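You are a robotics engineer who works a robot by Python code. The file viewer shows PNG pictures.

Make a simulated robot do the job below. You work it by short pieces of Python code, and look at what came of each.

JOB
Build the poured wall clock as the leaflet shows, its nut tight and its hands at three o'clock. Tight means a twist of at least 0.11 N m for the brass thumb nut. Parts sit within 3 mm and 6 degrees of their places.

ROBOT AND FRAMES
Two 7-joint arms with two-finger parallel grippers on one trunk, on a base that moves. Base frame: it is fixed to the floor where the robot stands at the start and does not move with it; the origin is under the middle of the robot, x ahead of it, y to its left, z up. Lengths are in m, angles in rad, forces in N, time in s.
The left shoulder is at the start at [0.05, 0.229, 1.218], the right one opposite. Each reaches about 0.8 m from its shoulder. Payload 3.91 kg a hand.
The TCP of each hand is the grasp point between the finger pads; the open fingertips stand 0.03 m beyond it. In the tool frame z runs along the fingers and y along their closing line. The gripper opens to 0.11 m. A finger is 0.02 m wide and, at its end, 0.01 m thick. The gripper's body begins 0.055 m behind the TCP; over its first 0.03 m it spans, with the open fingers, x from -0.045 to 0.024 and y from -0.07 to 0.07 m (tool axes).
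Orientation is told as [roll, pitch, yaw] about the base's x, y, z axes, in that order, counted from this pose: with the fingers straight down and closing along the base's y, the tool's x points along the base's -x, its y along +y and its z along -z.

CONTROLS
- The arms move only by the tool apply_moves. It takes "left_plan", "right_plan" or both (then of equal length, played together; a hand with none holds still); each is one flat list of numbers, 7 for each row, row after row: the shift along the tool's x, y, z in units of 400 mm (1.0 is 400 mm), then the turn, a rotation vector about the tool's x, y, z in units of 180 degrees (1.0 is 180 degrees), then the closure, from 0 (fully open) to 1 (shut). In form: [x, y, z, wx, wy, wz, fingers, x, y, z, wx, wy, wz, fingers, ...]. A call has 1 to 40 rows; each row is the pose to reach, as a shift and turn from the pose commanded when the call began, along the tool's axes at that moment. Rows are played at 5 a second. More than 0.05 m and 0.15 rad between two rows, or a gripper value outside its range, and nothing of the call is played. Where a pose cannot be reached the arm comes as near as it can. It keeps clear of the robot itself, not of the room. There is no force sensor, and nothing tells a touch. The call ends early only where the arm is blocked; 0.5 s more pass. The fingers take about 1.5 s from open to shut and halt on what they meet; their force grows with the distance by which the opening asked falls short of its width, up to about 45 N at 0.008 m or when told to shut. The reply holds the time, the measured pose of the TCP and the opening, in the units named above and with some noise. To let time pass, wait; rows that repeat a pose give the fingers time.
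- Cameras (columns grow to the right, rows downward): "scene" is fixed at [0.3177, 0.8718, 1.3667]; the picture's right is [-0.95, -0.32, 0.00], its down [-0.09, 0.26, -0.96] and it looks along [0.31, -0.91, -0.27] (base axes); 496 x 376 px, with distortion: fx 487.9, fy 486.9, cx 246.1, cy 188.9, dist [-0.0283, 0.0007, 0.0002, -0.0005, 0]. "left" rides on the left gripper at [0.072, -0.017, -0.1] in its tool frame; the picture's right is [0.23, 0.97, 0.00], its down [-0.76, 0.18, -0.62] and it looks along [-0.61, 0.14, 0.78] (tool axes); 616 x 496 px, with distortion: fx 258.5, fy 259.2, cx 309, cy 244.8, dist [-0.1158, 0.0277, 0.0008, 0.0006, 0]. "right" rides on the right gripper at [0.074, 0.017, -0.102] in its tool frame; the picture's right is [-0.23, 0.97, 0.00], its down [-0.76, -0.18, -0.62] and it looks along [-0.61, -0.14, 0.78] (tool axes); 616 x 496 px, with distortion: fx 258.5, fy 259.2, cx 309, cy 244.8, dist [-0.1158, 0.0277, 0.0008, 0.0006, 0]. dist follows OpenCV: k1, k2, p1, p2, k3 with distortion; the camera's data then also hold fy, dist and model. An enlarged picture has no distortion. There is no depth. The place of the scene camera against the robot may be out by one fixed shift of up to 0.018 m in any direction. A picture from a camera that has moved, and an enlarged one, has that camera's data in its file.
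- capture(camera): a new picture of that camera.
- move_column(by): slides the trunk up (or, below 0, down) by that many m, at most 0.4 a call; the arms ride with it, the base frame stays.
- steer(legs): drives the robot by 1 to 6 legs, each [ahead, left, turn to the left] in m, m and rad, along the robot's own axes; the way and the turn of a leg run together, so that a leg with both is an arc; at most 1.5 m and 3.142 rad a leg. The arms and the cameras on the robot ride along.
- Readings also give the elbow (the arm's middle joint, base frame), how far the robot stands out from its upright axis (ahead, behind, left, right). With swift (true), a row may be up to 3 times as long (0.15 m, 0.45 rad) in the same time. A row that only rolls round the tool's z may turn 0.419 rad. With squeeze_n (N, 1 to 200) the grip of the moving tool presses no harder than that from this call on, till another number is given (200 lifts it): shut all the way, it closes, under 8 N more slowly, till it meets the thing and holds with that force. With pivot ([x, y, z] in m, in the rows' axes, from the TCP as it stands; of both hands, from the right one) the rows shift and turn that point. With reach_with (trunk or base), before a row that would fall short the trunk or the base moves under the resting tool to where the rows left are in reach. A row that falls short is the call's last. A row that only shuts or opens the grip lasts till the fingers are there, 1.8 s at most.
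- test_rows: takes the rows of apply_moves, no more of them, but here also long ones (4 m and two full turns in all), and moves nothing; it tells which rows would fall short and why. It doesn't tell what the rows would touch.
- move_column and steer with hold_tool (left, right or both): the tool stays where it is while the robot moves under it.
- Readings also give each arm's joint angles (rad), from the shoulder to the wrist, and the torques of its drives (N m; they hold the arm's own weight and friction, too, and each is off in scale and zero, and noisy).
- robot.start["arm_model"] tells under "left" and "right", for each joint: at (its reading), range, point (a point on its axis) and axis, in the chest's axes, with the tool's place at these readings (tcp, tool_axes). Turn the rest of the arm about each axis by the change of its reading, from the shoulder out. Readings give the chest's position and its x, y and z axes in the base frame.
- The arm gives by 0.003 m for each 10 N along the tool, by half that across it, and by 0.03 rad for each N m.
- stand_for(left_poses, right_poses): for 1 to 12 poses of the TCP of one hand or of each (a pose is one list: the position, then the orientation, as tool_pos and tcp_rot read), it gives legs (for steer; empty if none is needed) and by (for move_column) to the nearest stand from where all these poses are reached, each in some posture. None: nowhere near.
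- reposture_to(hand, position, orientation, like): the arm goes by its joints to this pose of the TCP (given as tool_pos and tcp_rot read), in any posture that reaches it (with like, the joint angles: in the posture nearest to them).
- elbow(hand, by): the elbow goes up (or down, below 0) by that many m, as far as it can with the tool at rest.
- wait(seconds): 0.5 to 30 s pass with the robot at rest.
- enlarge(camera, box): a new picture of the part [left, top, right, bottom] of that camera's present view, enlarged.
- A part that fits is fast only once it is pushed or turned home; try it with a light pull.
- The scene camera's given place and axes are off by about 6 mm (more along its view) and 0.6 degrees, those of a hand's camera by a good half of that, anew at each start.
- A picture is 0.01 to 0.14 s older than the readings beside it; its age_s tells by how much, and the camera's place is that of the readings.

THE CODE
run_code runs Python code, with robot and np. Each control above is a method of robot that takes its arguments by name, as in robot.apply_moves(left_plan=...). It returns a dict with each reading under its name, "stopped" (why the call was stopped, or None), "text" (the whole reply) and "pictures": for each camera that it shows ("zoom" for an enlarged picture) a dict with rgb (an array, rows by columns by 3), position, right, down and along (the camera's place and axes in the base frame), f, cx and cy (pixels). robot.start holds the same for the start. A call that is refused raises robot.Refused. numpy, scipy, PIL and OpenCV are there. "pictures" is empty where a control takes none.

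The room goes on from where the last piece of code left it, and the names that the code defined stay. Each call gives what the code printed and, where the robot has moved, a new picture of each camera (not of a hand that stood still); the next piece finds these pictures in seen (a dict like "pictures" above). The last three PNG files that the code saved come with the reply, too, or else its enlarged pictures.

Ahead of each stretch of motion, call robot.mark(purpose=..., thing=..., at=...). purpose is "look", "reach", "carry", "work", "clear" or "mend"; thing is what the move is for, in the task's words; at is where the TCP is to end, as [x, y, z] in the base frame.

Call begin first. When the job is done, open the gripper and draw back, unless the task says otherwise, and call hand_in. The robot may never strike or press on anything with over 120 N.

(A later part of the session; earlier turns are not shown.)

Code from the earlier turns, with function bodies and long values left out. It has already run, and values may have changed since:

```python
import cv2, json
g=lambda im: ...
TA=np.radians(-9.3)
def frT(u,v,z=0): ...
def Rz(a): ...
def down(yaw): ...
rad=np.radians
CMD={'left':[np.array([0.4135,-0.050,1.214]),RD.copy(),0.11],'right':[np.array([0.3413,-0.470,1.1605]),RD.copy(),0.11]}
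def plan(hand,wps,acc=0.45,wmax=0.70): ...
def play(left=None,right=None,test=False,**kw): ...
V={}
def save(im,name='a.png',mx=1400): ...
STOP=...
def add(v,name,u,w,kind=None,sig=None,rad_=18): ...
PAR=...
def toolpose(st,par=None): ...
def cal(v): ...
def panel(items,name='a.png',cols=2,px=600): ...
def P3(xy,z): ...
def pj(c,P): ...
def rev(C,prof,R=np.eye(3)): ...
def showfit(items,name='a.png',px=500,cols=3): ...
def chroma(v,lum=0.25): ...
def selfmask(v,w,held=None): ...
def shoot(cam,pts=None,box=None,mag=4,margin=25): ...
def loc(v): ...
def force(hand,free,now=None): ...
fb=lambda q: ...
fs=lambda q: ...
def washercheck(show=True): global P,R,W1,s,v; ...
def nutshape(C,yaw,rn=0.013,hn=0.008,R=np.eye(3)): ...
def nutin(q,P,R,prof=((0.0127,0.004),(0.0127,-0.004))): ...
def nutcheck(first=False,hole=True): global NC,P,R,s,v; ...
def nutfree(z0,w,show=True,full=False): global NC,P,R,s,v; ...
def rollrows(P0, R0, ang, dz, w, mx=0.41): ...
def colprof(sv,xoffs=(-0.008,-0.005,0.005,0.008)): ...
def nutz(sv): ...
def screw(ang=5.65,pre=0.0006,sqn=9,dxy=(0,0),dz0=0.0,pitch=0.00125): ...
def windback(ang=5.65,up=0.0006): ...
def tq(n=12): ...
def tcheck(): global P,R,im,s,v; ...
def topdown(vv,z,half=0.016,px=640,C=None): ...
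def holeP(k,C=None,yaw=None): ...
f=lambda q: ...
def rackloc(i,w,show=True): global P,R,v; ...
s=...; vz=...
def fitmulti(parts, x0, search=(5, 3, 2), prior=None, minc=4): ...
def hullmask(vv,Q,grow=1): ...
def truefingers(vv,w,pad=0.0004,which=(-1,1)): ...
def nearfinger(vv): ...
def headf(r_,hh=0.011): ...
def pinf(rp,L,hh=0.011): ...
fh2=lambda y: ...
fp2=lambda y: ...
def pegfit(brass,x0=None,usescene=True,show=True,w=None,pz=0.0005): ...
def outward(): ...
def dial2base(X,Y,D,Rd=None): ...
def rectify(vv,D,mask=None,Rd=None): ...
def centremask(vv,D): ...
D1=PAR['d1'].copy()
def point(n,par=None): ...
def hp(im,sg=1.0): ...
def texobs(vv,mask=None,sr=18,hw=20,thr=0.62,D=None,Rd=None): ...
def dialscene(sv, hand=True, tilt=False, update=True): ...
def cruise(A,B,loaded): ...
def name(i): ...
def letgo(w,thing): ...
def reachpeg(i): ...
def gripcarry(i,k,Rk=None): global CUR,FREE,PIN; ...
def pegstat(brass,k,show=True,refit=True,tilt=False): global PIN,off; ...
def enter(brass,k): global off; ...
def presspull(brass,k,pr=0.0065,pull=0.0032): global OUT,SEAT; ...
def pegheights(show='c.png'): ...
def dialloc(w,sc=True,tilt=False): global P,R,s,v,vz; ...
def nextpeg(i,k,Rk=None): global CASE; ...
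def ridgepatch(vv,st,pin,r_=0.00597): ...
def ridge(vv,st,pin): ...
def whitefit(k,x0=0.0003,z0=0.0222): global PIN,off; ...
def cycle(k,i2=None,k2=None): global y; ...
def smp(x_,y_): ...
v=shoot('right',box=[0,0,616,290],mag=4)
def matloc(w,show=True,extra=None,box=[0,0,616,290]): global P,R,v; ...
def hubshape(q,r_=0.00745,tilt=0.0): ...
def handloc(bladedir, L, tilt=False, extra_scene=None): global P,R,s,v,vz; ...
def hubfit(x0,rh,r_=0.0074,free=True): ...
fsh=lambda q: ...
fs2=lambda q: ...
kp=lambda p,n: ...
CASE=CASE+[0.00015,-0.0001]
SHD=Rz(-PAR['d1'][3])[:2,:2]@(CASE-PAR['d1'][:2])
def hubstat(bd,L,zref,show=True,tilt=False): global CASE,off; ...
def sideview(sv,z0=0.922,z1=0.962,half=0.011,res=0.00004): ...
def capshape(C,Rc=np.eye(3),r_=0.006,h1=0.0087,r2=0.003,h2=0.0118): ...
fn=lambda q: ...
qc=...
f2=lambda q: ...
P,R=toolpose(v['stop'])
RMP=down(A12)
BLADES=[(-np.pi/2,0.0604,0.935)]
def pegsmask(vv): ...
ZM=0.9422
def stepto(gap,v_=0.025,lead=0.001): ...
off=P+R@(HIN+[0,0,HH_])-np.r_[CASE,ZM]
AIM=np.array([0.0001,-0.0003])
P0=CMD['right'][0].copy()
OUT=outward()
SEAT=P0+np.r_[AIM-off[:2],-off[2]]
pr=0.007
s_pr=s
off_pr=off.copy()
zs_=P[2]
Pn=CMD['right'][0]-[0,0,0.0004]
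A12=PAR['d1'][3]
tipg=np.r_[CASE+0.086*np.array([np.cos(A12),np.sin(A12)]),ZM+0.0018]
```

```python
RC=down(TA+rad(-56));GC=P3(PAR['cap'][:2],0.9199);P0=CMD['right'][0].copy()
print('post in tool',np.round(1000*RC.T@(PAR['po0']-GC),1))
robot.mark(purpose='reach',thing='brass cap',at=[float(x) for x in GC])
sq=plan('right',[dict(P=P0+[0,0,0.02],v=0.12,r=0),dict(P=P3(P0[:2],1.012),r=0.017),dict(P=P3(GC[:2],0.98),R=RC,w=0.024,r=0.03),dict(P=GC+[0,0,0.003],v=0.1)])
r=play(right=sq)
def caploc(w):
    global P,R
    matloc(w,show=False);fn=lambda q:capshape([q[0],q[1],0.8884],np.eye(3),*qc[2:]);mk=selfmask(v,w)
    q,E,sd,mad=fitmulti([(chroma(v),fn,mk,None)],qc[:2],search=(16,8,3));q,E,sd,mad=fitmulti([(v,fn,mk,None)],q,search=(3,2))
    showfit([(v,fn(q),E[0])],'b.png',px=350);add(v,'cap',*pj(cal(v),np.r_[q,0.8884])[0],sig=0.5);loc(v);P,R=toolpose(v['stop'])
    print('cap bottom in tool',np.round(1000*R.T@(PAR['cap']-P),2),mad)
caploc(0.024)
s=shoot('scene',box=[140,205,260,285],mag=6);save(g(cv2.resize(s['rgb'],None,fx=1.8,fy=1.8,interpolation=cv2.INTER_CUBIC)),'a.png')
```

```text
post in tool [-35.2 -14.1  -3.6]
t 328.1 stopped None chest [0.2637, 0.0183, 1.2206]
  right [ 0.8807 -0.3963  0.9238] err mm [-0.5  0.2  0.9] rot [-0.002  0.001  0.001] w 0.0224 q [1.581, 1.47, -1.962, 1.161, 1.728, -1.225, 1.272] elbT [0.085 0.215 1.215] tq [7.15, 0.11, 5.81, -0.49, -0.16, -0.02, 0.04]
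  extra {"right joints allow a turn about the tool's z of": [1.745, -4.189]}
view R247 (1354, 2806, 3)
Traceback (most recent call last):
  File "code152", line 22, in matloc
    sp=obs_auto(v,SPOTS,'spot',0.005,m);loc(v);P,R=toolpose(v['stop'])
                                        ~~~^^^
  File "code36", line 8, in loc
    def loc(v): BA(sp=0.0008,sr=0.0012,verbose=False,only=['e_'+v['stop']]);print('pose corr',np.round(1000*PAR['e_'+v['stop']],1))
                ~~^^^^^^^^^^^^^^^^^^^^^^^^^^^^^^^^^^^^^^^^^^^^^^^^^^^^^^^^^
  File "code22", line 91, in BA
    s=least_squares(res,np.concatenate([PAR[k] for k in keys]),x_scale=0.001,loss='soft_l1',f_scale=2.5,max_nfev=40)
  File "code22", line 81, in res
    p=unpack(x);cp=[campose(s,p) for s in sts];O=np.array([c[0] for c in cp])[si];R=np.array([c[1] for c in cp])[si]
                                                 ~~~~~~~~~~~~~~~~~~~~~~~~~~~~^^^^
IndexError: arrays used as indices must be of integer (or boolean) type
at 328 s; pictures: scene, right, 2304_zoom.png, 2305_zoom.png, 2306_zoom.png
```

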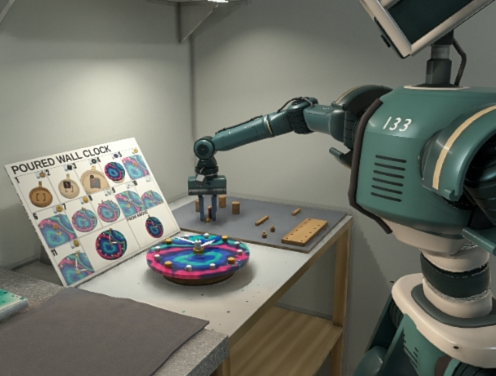

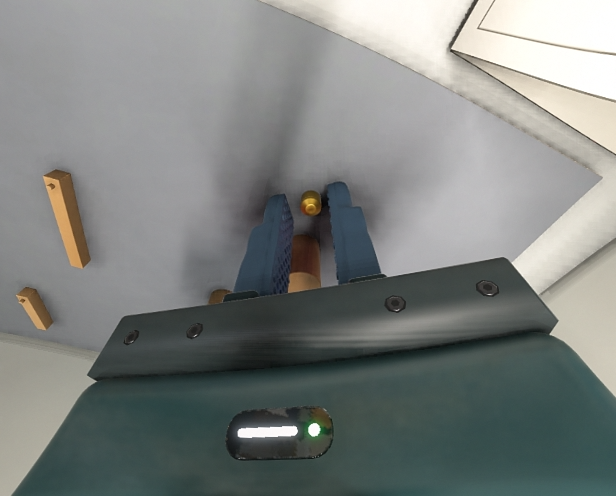

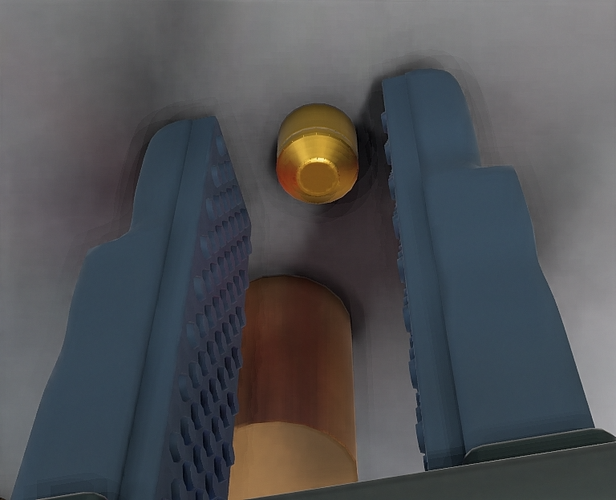

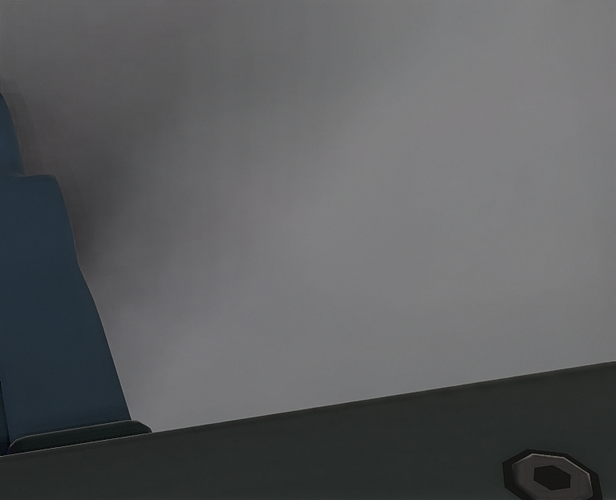

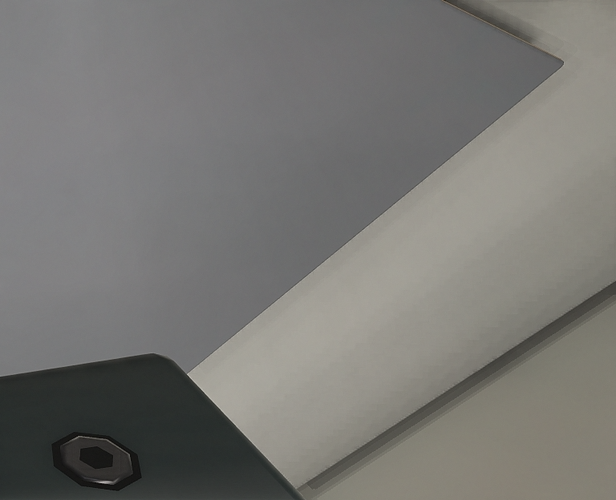

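```python
fn=lambda q:capshape([q[0],q[1],0.8884],np.eye(3),*qc[2:]);mk=selfmask(v,0.023)
q,E,sd,mad=fitmulti([(chroma(v),fn,mk,None)],qc[:2],search=(16,8,3));q,E,sd,mad=fitmulti([(v,fn,mk,None)],q,search=(3,2))
showfit([(v,fn(q),E[0])],'b.png',px=350);add(v,'cap',*pj(cal(v),np.r_[q,0.8884])[0],sig=0.5);loc(v);P,R=toolpose(v['stop'])
print('cap bottom in tool',np.round(1000*R.T@(PAR['cap']-P),2),mad)
s=shoot('scene',box=[170,188,252,250],mag=6)
panel([(s,PAR['cap']+[0,0,0.008],0.06,[P+R@[0.01,sg*yy,0.03] for sg in(-1,1) for yy in(0.0112,0.0212)])],'a.png',px=800,cols=1)
```

```text
pose corr [ 0.5 -0.4  0.3 -0.  -0.  -0. ]
cap bottom in tool [-0.3   0.56 35.87] 0.3514843238176866
view S248 (384, 508, 3)
at 328 s; pictures: b.png, a.png
```

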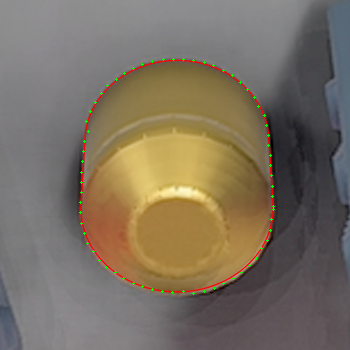

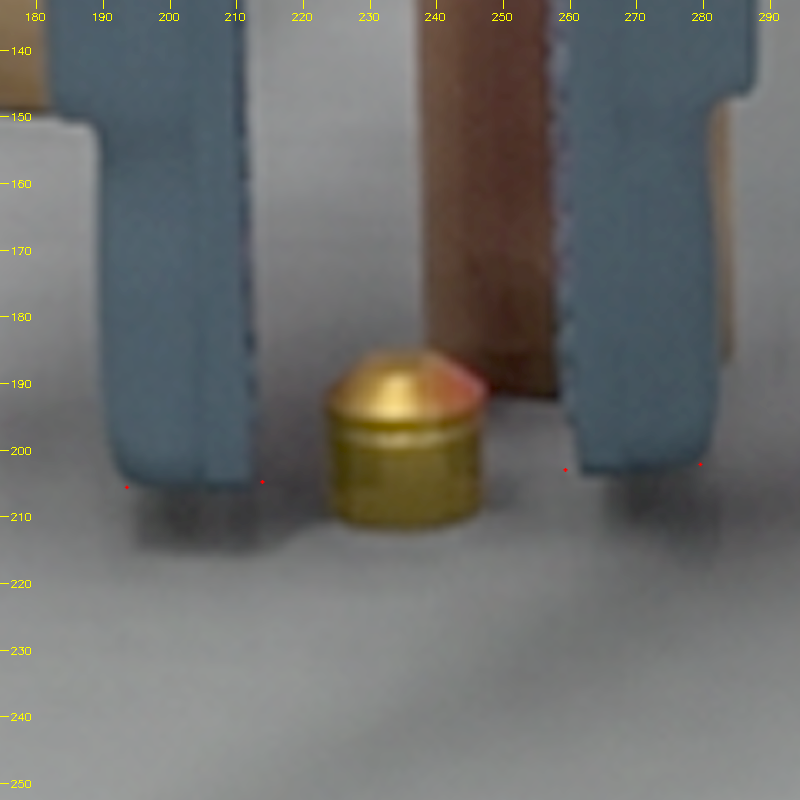

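```python
d_=R.T@(PAR['cap']-P)-[-0.0002,0,0.0319];Pg=CMD['right'][0]+R@d_
r=play(right=plan('right',[dict(P=Pg,w=0.019,v=0.03)])+[(Pg,RC,0.0)],squeeze_n=200)
assert 0.009<r['right_grip_width']<0.0125
tgt=P3(CASE,0.9945);robot.mark(purpose='carry',thing='brass cap',at=[float(x) for x in P3(CASE,0.9825)])
r=play(right=plan('right',[dict(P=Pg+[0,0,0.035],v=0.1,r=0),dict(P=P3(Pg[:2],1.0),r=0.035),dict(P=P3(tgt[:2],1.008),r=0.012),dict(P=tgt,v=0.06)]));FREE=r
def capf(q): return capshape([0,0,0],np.eye(3),q[3] if len(q)>3 else qc[2],*qc[3:])@(R@np.diag([-1,1,-1])).T+P+R@q[:3]
def capfit(x0):
    mz=truefingers(vz,0.0097,which=nearfinger(vz));ms=truefingers(s,0.0104,pad=0.0002)
    ftop=lambda q:rev([0,0,0],[(qc[4],0)])@R.T+P+R@(q[:3]-[0,0,qc[5]]);best=None
    for dx in(-0.001,0,0.001):
        x,E,sd,mad=fitmulti([(vz,capf,mz,None)],np.r_[x0,0.00603]+[dx,0,0,0],search=(6,4,2),prior=[0.003,0.0002,0.000005,0.0001])
        if best is None or mad<best[0]: best=(mad,x)
    parts=[(vz,capf,mz,None),(s,lambda q:capf(q[:3]),ms,None)]
    x,E,sd,mad=fitmulti(parts,best[1],search=(3,2),prior=[0.002,0.0002,0.001,0.0002])
    print('cap bottom in tool',np.round(1000*x,2),'mad %.2f'%mad,[len(e_) for e_ in E]);showfit([(p_[0],p_[1](x),e_) for p_,e_ in zip(parts,E)],'a.png',px=500);return x[:3]
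handloc(0,0.0);CASE=PAR['d1'][:2]+Rz(PAR['d1'][3])[:2,:2]@SHD;CIN=capfit([0,0,0.0315])
off=P+R@CIN-np.r_[CASE,0.951];print('cap bottom - seat',np.round(1000*off,2))
panel([(vz,np.r_[CASE,0.957],0.03,[np.r_[CASE,0.9583]]),(s,np.r_[CASE,0.96],0.035,[np.r_[CASE,0.9583]])],'b.png')
```

```text
t 329.3 stopped None chest [0.2637, 0.0183, 1.2206]
  right [ 0.881  -0.3948  0.9198] err mm [-0.7  1.6  0.9] rot [-0.001  0.     0.001] w 0.0109 q [1.567, 1.457, -1.965, 1.147, 1.74, -1.211, 1.269] elbT [0.088 0.215 1.212] tq [7.06, -0.21, 5.56, -0.8, -0.1, 0.0, -0.02]
  extra {"right joints allow a turn about the tool's z of": [1.745, -4.189]}
t 332.3 stopped None chest [0.2638, 0.0182, 1.2206]
  right [ 0.7753 -0.0927  0.9937] err mm [ 0.6  1.7 -0.8] rot [-0.002  0.001  0.001] w 0.0109 q [1.693, 1.23, -1.833, 1.974, 1.55, -1.421, 2.349] elbT [0.13  0.275 1.231] tq [9.22, -0.74, 6.33, 0.24, -0.13, 0.13, -0.04]
  extra {"right joints allow a turn about the tool's z of": [0.524, -5.236]}
view R249 (1364, 2452, 3)
view S250 (489, 735, 3)
dial: moved mm [ 0.   -0.01  0.  ] yaw -17.82 tilt [-0. -0.] n tex 14 rings 0 mad 0.08
pose corr [-0.  -0.4 -0.1 -0.  -0.3 -0.9]
tex 22 cmd-true [ 0.22 -1.12  0.65] tool z [-0.01 -0.08]
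cap bottom in tool [-0.37  0.12 31.15  6.14] mad 0.26 [189, 36]
cap bottom - seat [-0.17  0.92 11.7 ]
at 332 s; pictures: scene, right, a.png, b.png
```

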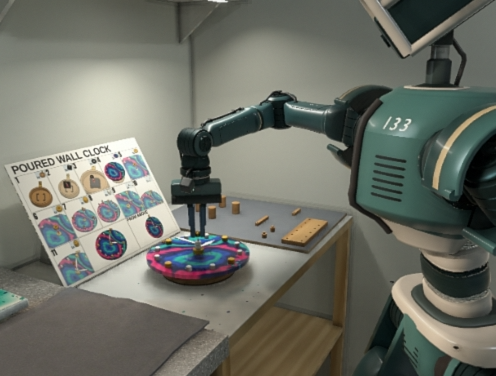

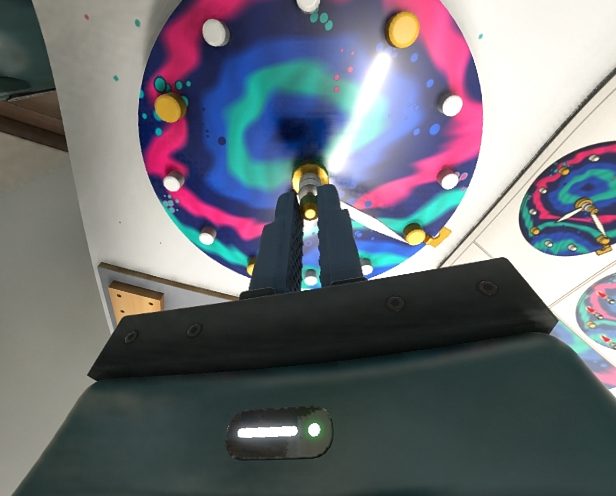

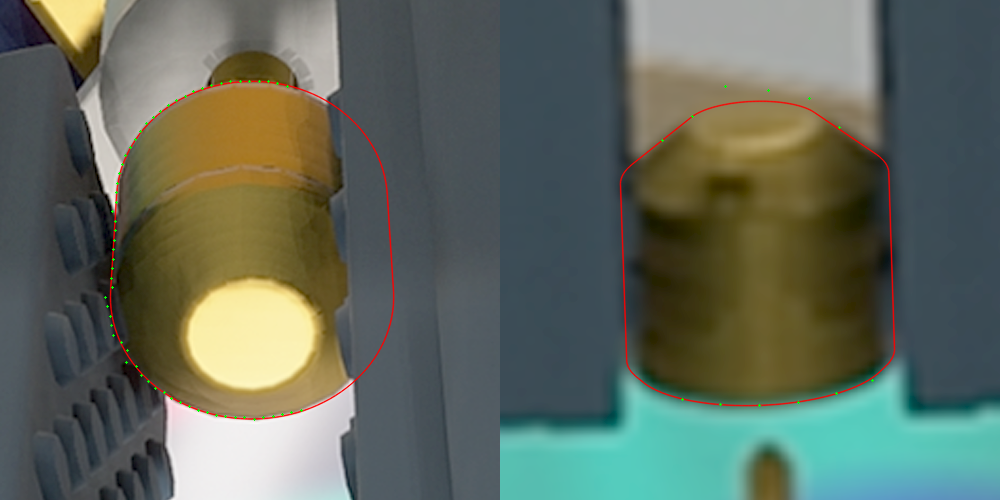

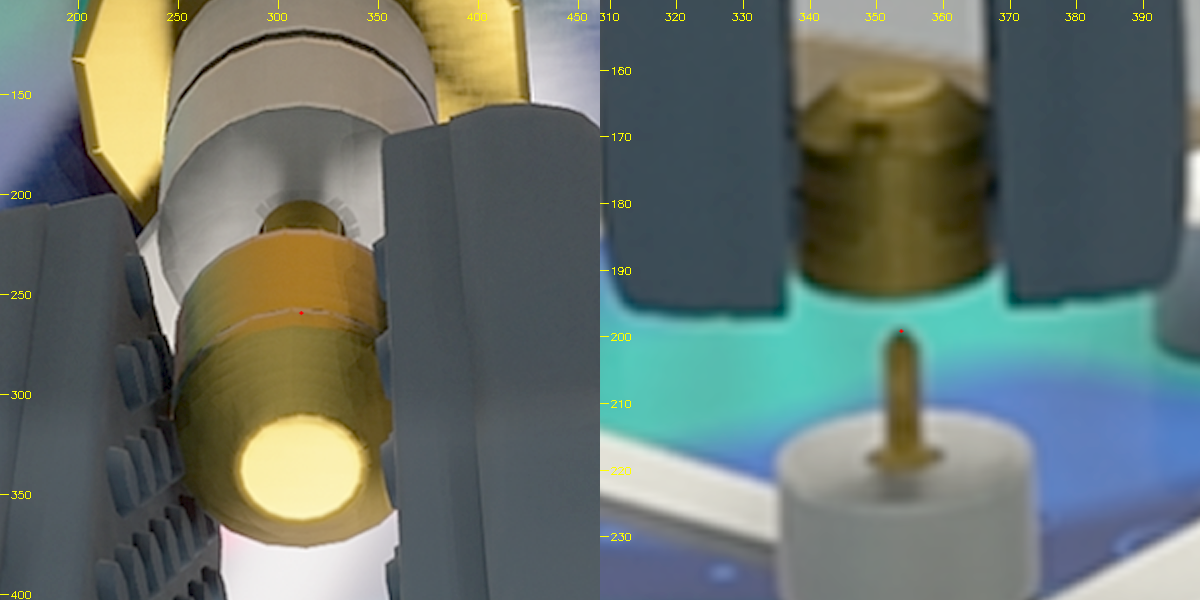

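```python
AIM=np.array([0.00008,-0.00015])
def capstat(show=True):
    global off,CASE
    handloc(0,0.0);CASE=PAR['d1'][:2]+Rz(PAR['d1'][3])[:2,:2]@SHD
    off=P+R@CIN-np.r_[CASE,0.951];print('cap bottom - seat',np.round(1000*off,2),'force',force('right',FREE)[0])
    if show: showfit([(vz,capf(CIN),None),(s,capf(CIN),None)],'a.png',px=450);save(sideview(s,0.936,0.976),'b.png')
stepto(0.0086,v_=0.02,lead=0.01);capstat(False)
assert np.hypot(*(off[:2]-AIM))<0.0015
r=stepto(0.0042,v_=0.012,lead=0.0003);capstat()
```

```text
t 332.8 stopped None chest [0.2637, 0.0182, 1.2206]
  right [ 0.7761 -0.0936  0.9909] err mm [ 1.1  1.9 -0.5] rot [-0.001  0.     0.001] w 0.0109 q [1.688, 1.232, -1.836, 1.972, 1.545, -1.415, 2.346] elbT [0.133 0.27  1.228] tq [9.01, -0.49, 6.26, 0.07, -0.15, 0.1, -0.03]
  extra {"right joints allow a turn about the tool's z of": [0.524, -5.236]}
view R251 (1364, 2452, 3)
view S252 (489, 735, 3)
dial: moved mm [-0. -0. -0.] yaw -17.82 tilt [-0. -0.] n tex 14 rings 0 mad 0.07
pose corr [ 0.1 -0.9  0.2  0.1 -0.9 -0.9]
tex 21 cmd-true [ 0.09 -1.17  0.11] tool z [ 0.01 -0.09]
cap bottom - seat [ 0.23 -0.1   9.13] force [-0.3  0.5  0.3]
t 333.5 stopped None chest [0.2637, 0.0183, 1.2206]
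  right [ 0.7744 -0.0949  0.9883] err mm [-0.4  0.7  1.8] rot [-0.001  0.     0.001] w 0.0109 q [1.679, 1.232, -1.838, 1.97, 1.539, -1.407, 2.346] elbT [0.131 0.271 1.231] tq [9.24, -1.28, 6.35, 0.04, -0.13, 0.1, 0.02]
  extra {"right joints allow a turn about the tool's z of": [0.524, -5.236]}
view R253 (1364, 2452, 3)
view S254 (489, 735, 3)
dial: moved mm [-0. -0.  0.] yaw -17.82 tilt [-0. -0.] n tex 14 rings 0 mad 0.07
pose corr [ 0.9 -0.1 -0.1  0.2 -0.6 -0.7]
tex 22 cmd-true [-0.21 -1.03 -1.14] tool z [ 0.03 -0.07]
cap bottom - seat [ 0.38 -0.28  5.45] force [-0.7 -1.   0.1]
at 334 s; pictures: scene, right, a.png, b.png
```

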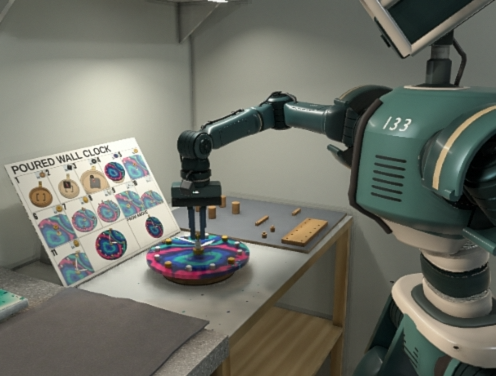

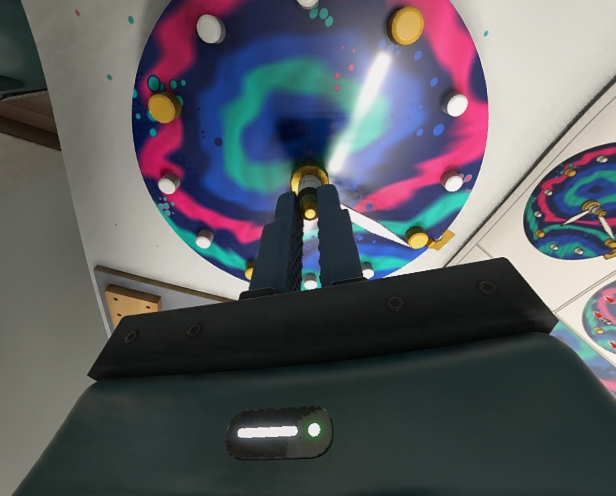

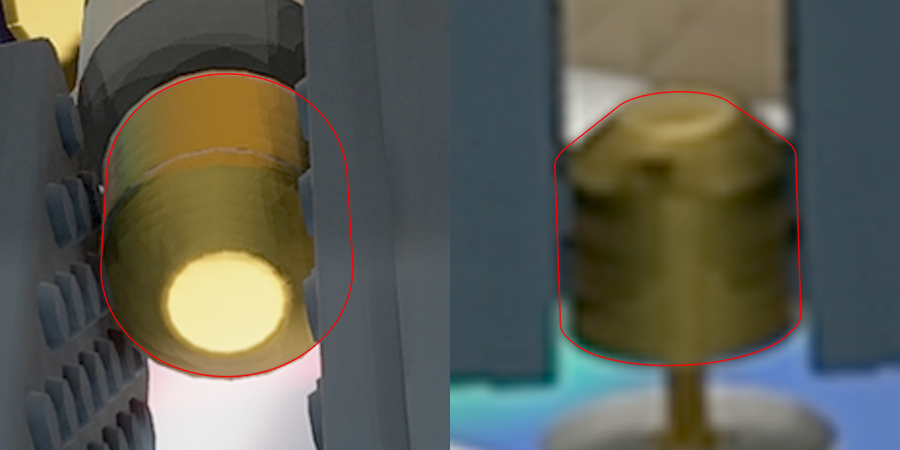

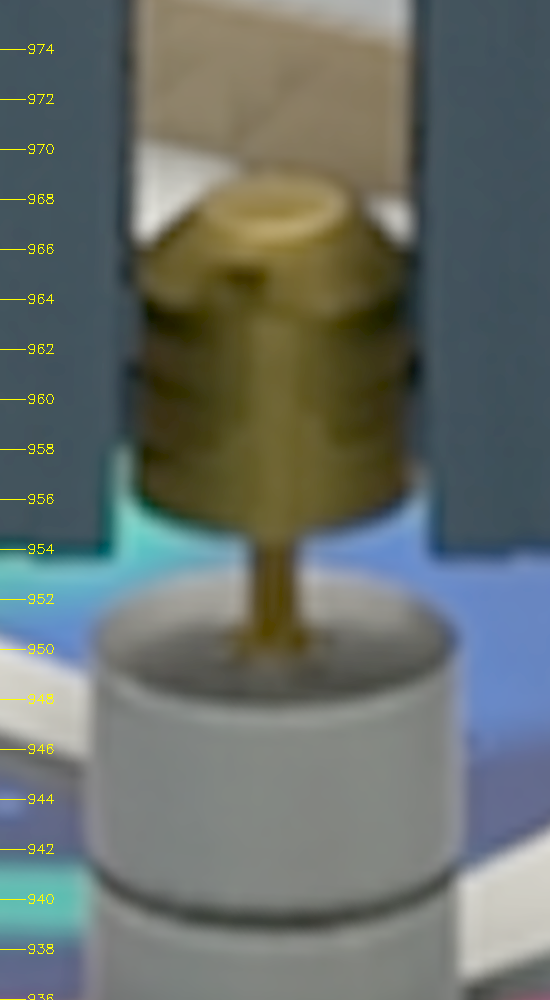

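```python
robot.mark(purpose='work',thing='brass cap',at=[float(x) for x in P3(CASE,0.9825)])
P0=CMD['right'][0].copy();OUT=outward();SEAT=P0+np.r_[AIM-off[:2],0];SEAT[2]=P[2]-off[2];pr=0.0065
r=play(right=plan('right',[dict(P=SEAT,v=0.02,r=0),dict(P=SEAT-[0,0,pr]-0.27*pr*OUT,v=0.015)]));capstat(False);s_pr=s;off_pr=off.copy();zs_=P[2]
if off[2]<0.0008:
    r=play(right=plan('right',[dict(P=P3(SEAT[:2]-0.0003*OUT[:2],zs_+0.001),v=0.025)]));capstat();print('rise mm',round(1000*(off[2]-off_pr[2]),2))
save(np.hstack([sideview(x_,0.930,0.970) for x_ in (s_pr,s)]),'b.png',1700)
```

```text
t 334.6 stopped None chest [0.2629, 0.0173, 1.223]
  right [ 0.7743 -0.0943  0.9825] err mm [1.5 1.4 6.8] rot [-0.002 -0.01   0.001] w 0.0109 q [1.684, 1.229, -1.871, 1.97, 1.524, -1.375, 2.354] elbT [0.132 0.271 1.227] tq [2.88, -1.04, 1.97, 1.61, 0.51, 0.33, 0.02]
  extra {"right joints allow a turn about the tool's z of": [0.524, -5.236]}
view R255 (1364, 2452, 3)
view S256 (489, 735, 3)
dial: moved mm [-0.15  0.1  -0.  ] yaw -17.83 tilt [-0. -0.] n tex 14 rings 0 mad 0.19
pose corr [ 0.6  0.1  0.1  0.4  0.7 -0.9]
tex 20 cmd-true [-1.63 -1.52 -7.1 ] tool z [ 0.48 -0.03]
cap bottom - seat [ 0.17 -0.06  0.6 ] force [ 3.9 -1.7 15.1]
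t 335.2 stopped None chest [0.2662, 0.0177, 1.222]
  right [ 0.7746 -0.0945  0.9825] err mm [ 0.4  1.  -1.3] rot [-0.001  0.    -0.   ] w 0.0107 q [1.686, 1.229, -1.868, 1.969, 1.532, -1.382, 2.349] elbT [0.132 0.275 1.23 ] tq [10.19, -0.13, 6.88, 0.26, -0.27, -0.35, -0.09]
  extra {"right joints allow a turn about the tool's z of": [0.524, -5.236]}
view R257 (1364, 2452, 3)
view S258 (489, 735, 3)
dial: moved mm [ 0.2  -0.53  0.  ] yaw -17.62 tilt [ 0. -0.] n tex 14 rings 0 mad 0.11
pose corr [-0.1 -0.1  0.5 -0.2 -0.1 -0.1]
tex 20 cmd-true [-0.68 -0.73  1.03] tool z [ 0.01 -0.07]
cap bottom - seat [ 0.19 -0.08  0.56] force [ 0.8  2.3 -3.7]
rise mm -0.04
at 335 s; pictures: scene, right, a.png, b.png
```

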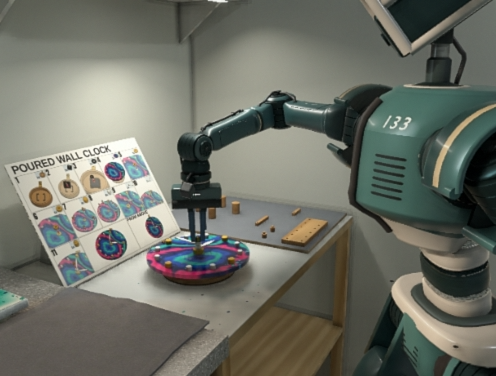

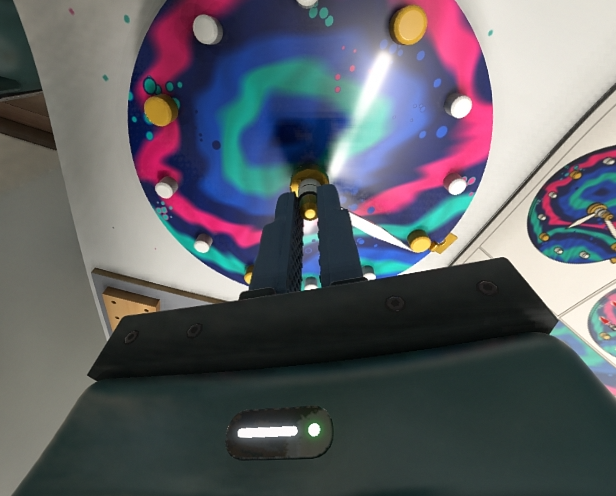

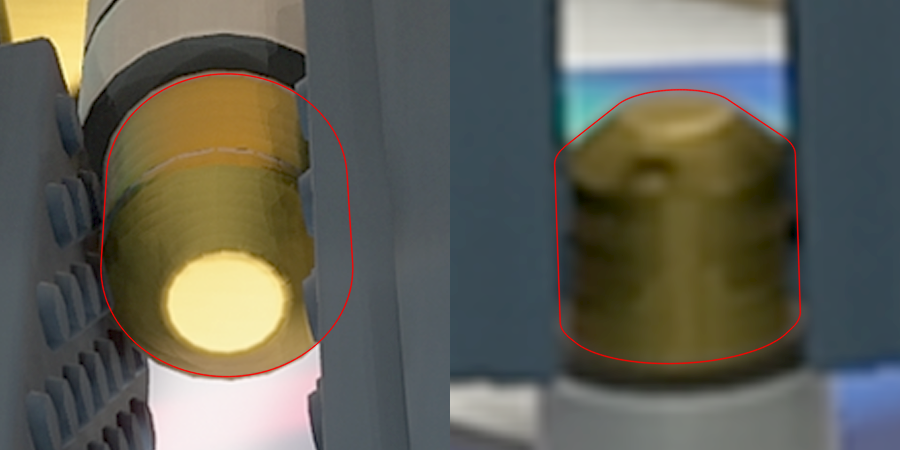

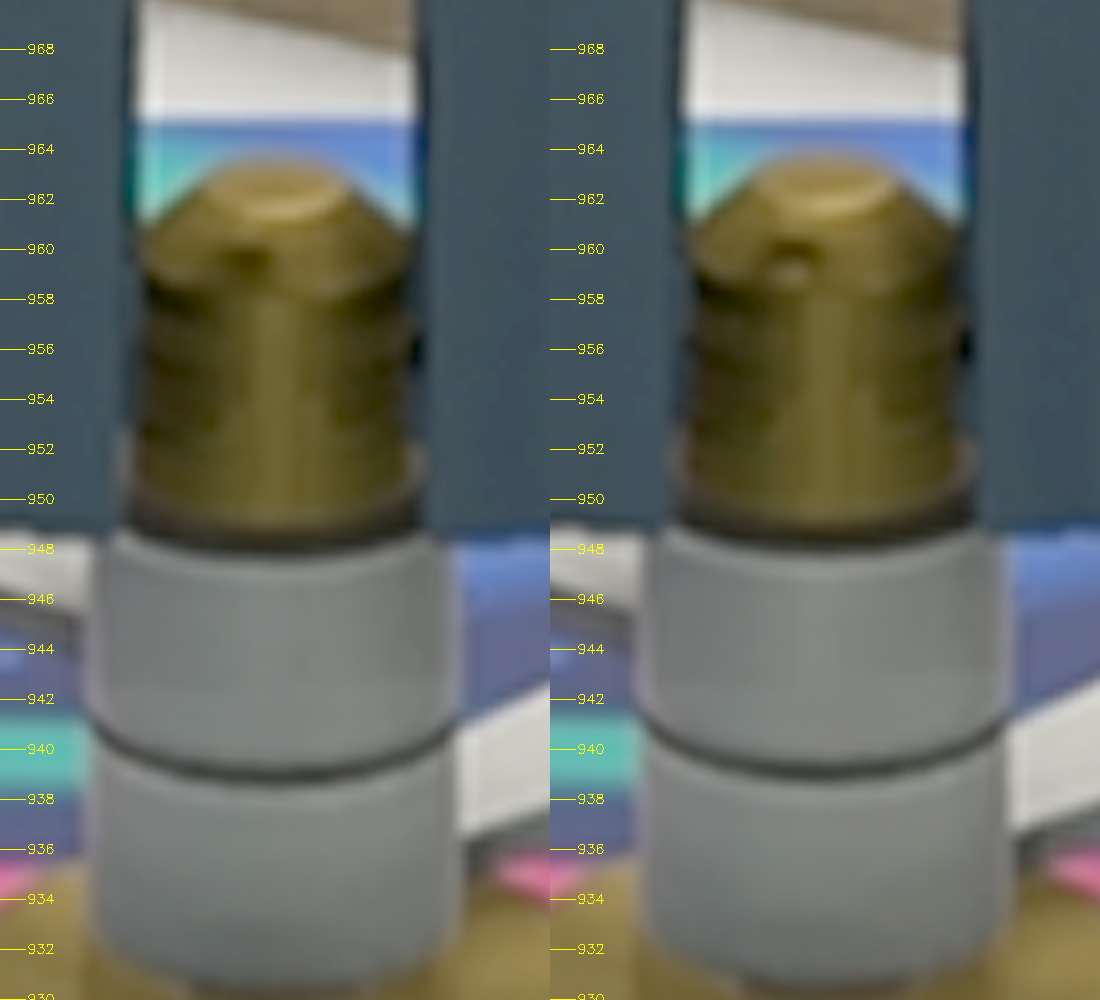

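```python
Pn=CMD['right'][0]-[0,0,0.0005];END=frT(0.09,0.44,1.09)
robot.mark(purpose='clear',thing='brass cap',at=[float(x) for x in END])
r=play(right=[(Pn,RC,0.0),(Pn,RC,0.022)])
r=play(right=plan('right',[dict(P=Pn+[0,0,0.02],v=0.1,r=0),dict(P=Pn+[0,0,0.06],w=0.06)]))
v=shoot('right',box=[40,0,576,295],mag=4);P,R=STOP[v['stop']][1];s=shoot('scene',box=[135,205,265,295],mag=6);dialscene(s,hand=False)
m=selfmask(v,0.06);ob=texobs(v,m)
for i,uv,_ in ob: add(v,'tx_%d'%i,*uv,sig=0.5)
loc(v);CASE=PAR['d1'][:2]+Rz(PAR['d1'][3])[:2,:2]@SHD;A12=PAR['d1'][3]
tM=np.r_[CASE+0.086*np.array([np.cos(A12),np.sin(A12)]),0.9441];tH=np.r_[CASE+0.0604*np.array([np.sin(A12),-np.cos(A12)]),0.9351]
panel([(v,tM,0.025,[tM]),(s,tM,0.025,[tM]),(v,tH,0.025,[tH]),(s,tH,0.025,[tH])],'b.png',px=450)
save(g(cv2.resize(s['rgb'],None,fx=1.8,fy=1.8,interpolation=cv2.INTER_CUBIC)),'a.png');save(g(v['rgb']),'c.png')
```

```text
t 336.0 stopped None chest [0.2661, 0.0175, 1.2224]
  right [ 0.7755 -0.0938  0.9855] err mm [1.3 1.7 2.2] rot [-0.001  0.    -0.   ] w 0.0218 q [1.686, 1.229, -1.866, 1.967, 1.532, -1.384, 2.347] elbT [0.132 0.275 1.23 ] tq [9.82, -0.84, 6.31, 0.32, -0.01, 0.02, -0.03]
  extra {"right joints allow a turn about the tool's z of": [0.524, -5.236]}
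t 337.5 stopped None chest [0.266, 0.0174, 1.2224]
  right [ 0.7743 -0.0948  1.0442] err mm [0.1 0.7 0.9] rot [ 0.001  0.004 -0.001] w 0.0603 q [1.778, 1.248, -1.773, 1.983, 1.632, -1.541, 2.339] elbT [0.126 0.27  1.244] tq [9.6, -2.21, 6.39, -0.42, -0.02, -0.02, -0.01]
  extra {"right joints allow a turn about the tool's z of": [0.524, -5.236]}
view R259 (1364, 2452, 3)
view S260 (549, 796, 3)
dial: moved mm [-0.03 -0.08  0.  ] yaw -17.56 tilt [-0. -0.] n tex 15 rings 0 mad 0.12
pose corr [-0.6 -0.6  0.2 -0.8 -0.2 -0.3]
at 338 s; pictures: scene, right, b.png, a.png, c.png
```

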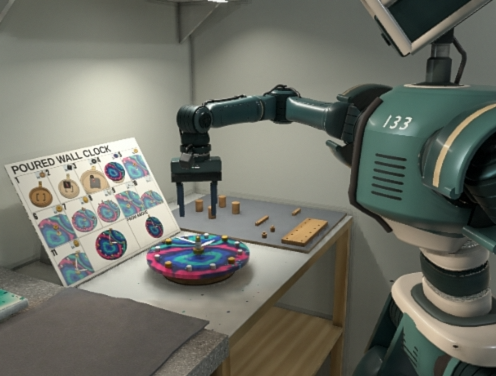

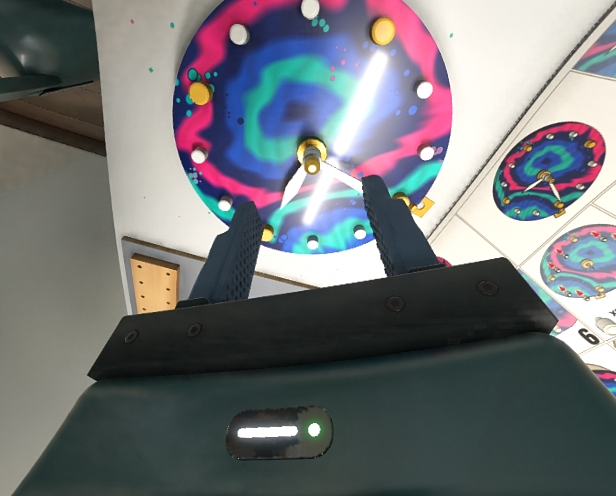

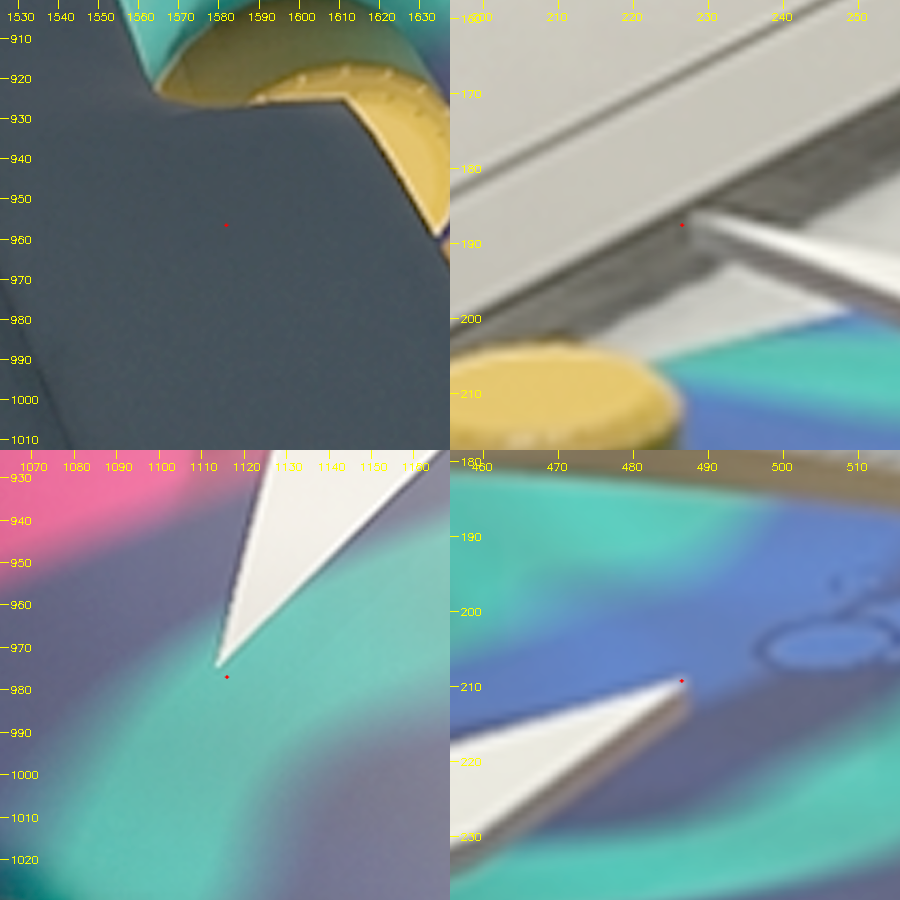

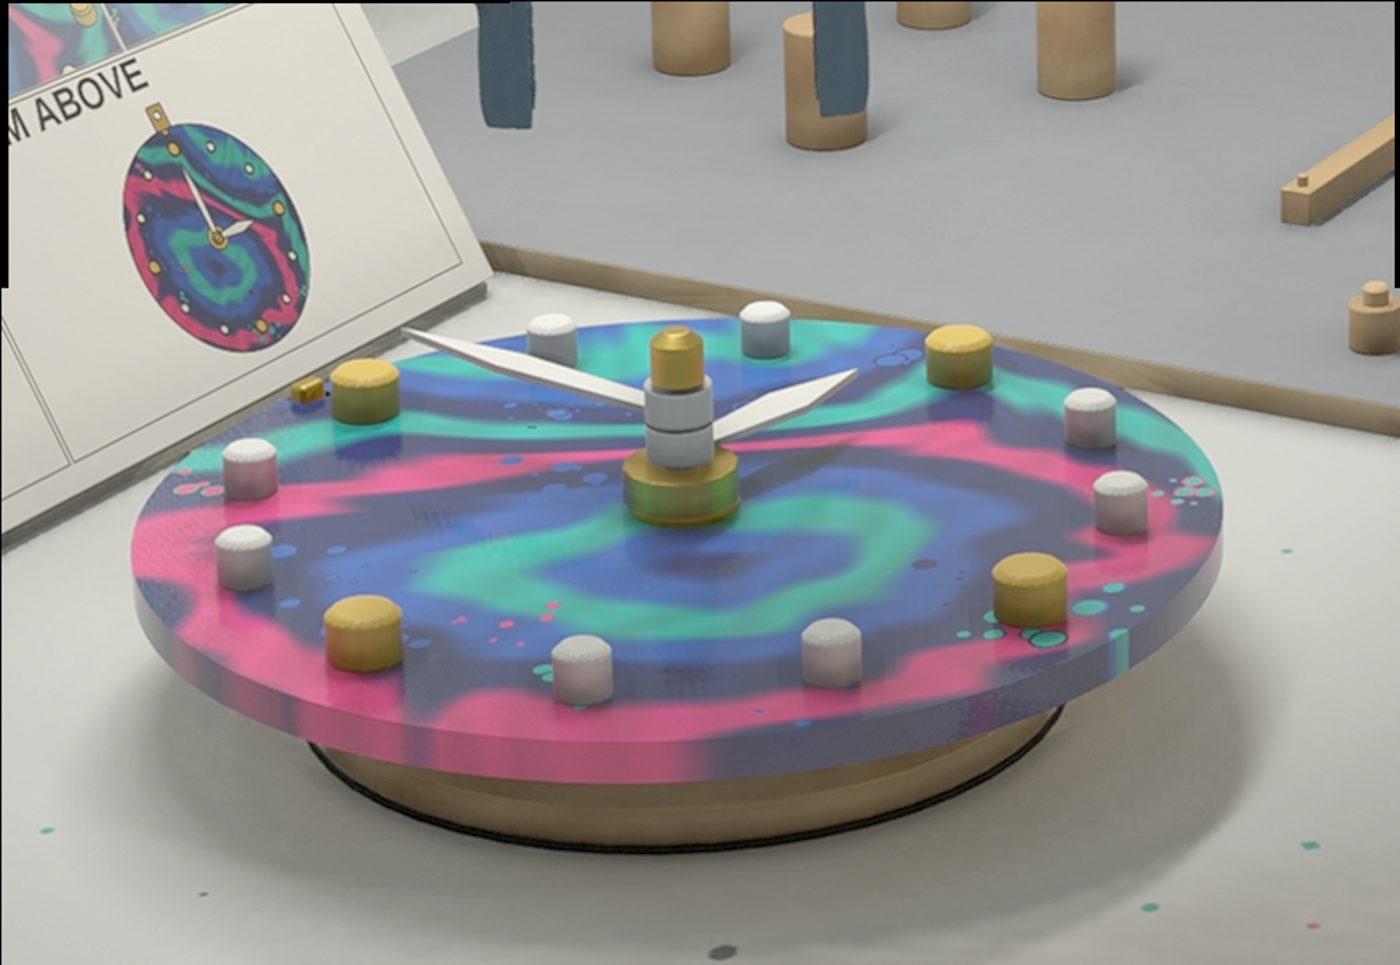

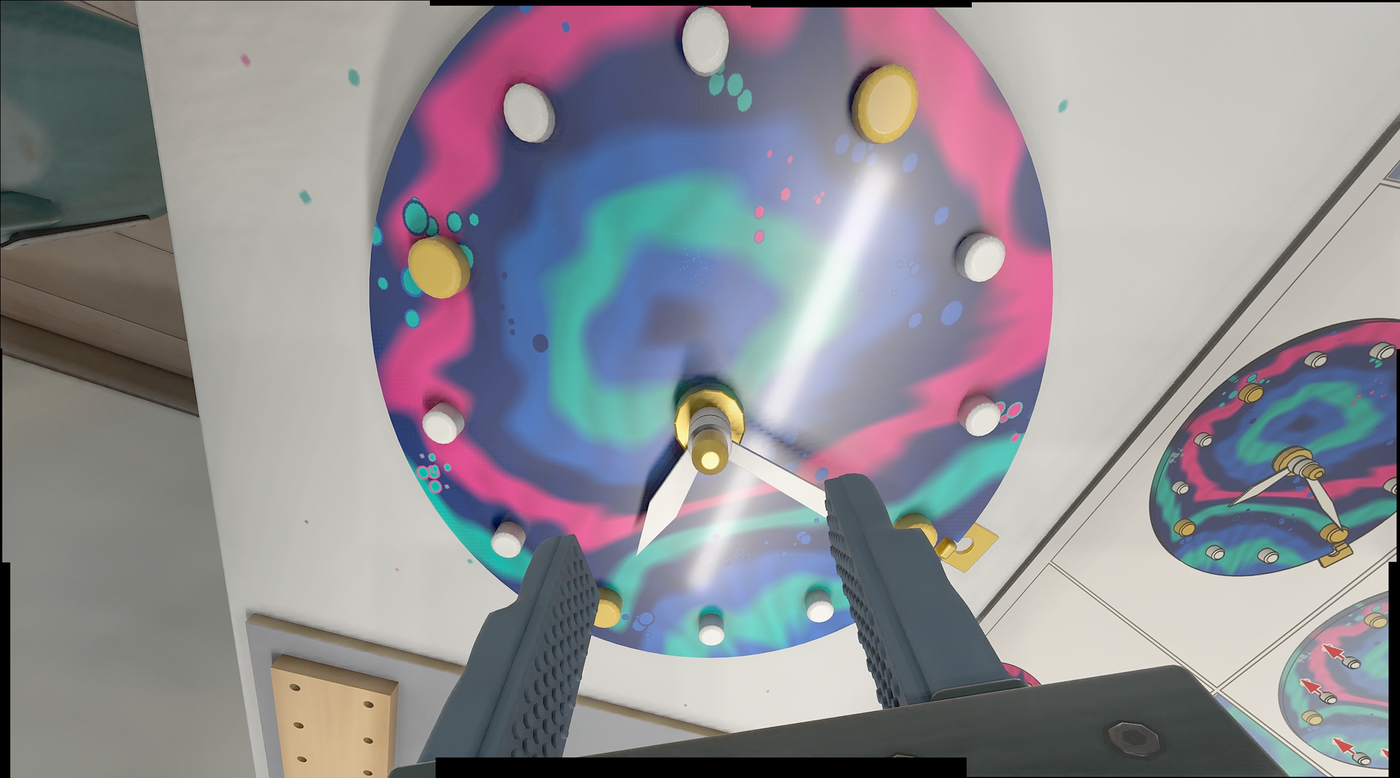

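```python
def topdial(vv,D,z,half=0.016,px=560):
    c=cal(vv);a=np.linspace(-half,half,px);X,Y=np.meshgrid(a,-a);Q=np.stack([X,Y,0*X],-1)@Rz(D[3]).T+np.r_[D[:2],z]
    uv=pj(c,Q.reshape(-1,3)).reshape(px,px,2).astype(np.float32);return g(cv2.remap(vv['rgb'],uv[...,0],uv[...,1],cv2.INTER_CUBIC))
save(np.hstack([topdial(V['R88'],D1,0.9314),topdial(v,PAR['d1'],0.9314)]),'a.png')
pegheights('c.png')
END=frT(0.15,0.36,1.075)
sq=plan('right',[dict(P=END,R=down(TA+rad(-20)),w=0.08)]);play(right=sq,test=True)
```

```text
view S261 (489, 735, 3)
dial: moved mm [-0.02  0.01 -0.  ] yaw -17.56 tilt [-0. -0.] n tex 14 rings 0 mad 0.10
peg tops over dial mm {1: np.float64(11.05), 2: np.float64(11.14), 3: np.float64(11.06), 4: np.float64(11.1), 5: np.float64(11.04), 6: np.float64(11.03), 7: np.float64(10.97), 8: np.float64(10.91), 9: np.float64(11.08), 10: np.float64(11.01), 11: np.float64(11.08), 12: np.float64(11.11)}
7 rows: every row is in reach
at 338 s; pictures: scene, a.png, c.png
```

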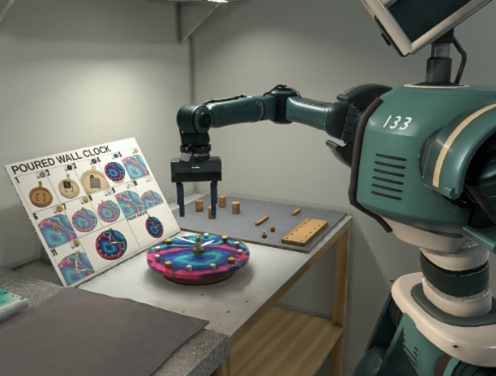

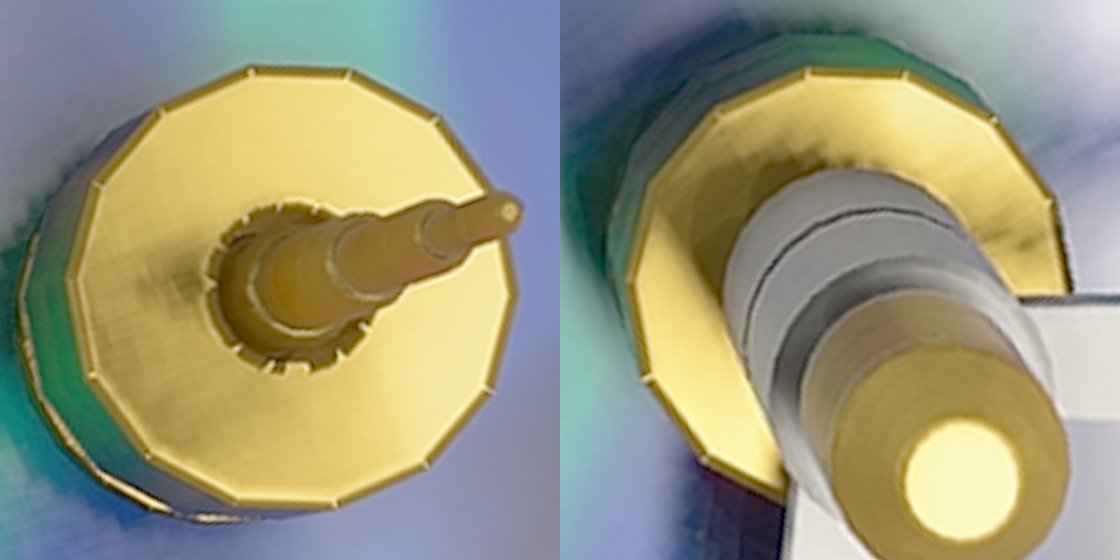

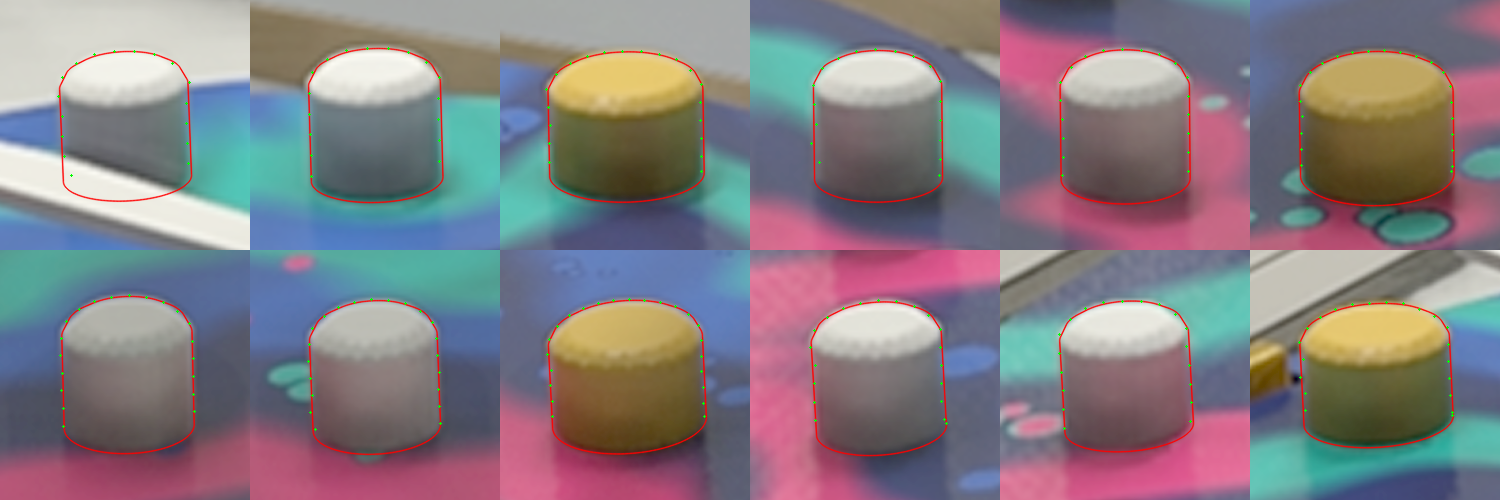

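```python
robot.mark(purpose='clear',thing='poured wall clock',at=[float(x) for x in END])
r=play(right=sq)
s=shoot('scene',box=[130,185,350,295],mag=5);dialscene(s,hand=False);save(g(s['rgb']),'a.png')
```

```text
t 339.4 stopped None chest [0.2652, 0.0179, 1.2167]
  right [ 0.6842 -0.2805  1.0749] err mm [-0.  -0.5 -0.1] rot [-0.002 -0.005  0.   ] w 0.0805 q [1.857, 1.962, -1.6, 2.257, 1.634, -1.819, 1.285] elbT [-0.038  0.139  1.191] tq [1.72, -2.72, 5.77, 0.15, -0.02, -0.03, -0.04]
  extra {"right joints allow a turn about the tool's z of": [1.571, -4.189]}
view S262 (558, 1115, 3)
dial: moved mm [ 0.08 -0.09  0.  ] yaw -17.55 tilt [-0.  0.] n tex 13 rings 0 mad 0.09
at 339 s; pictures: scene, right, a.png
```

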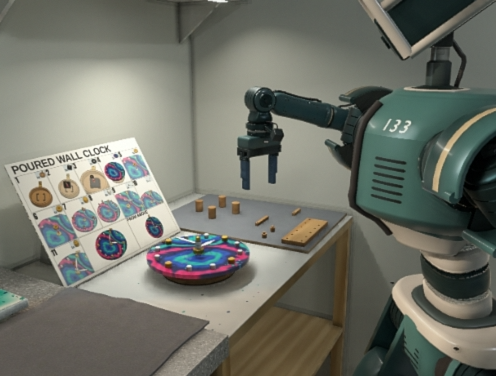

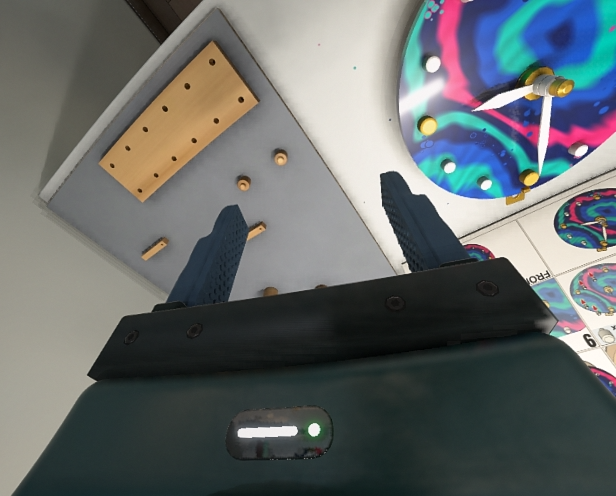

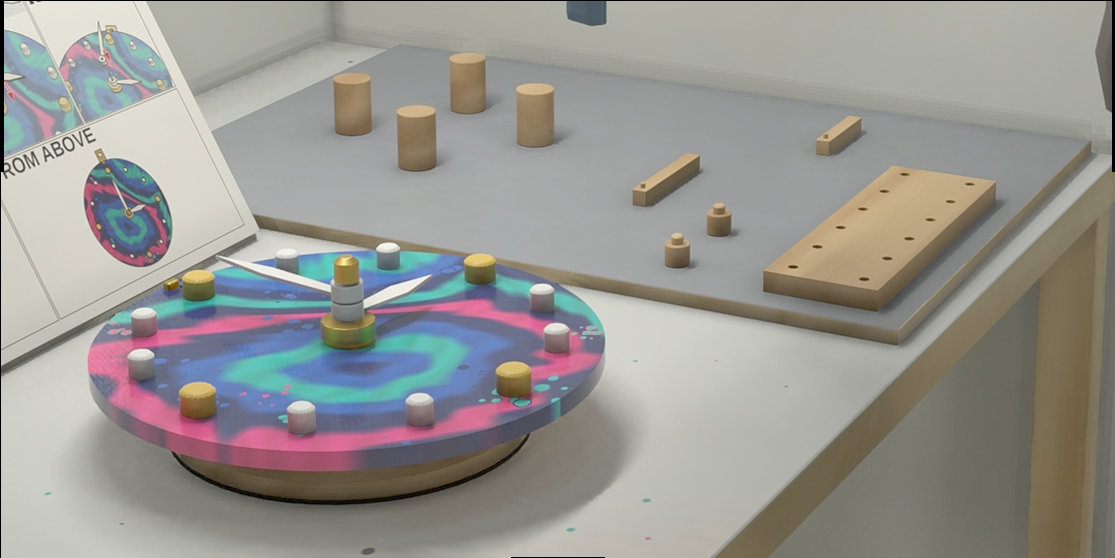

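Request:
hand_in()

```text
Handed in.
```

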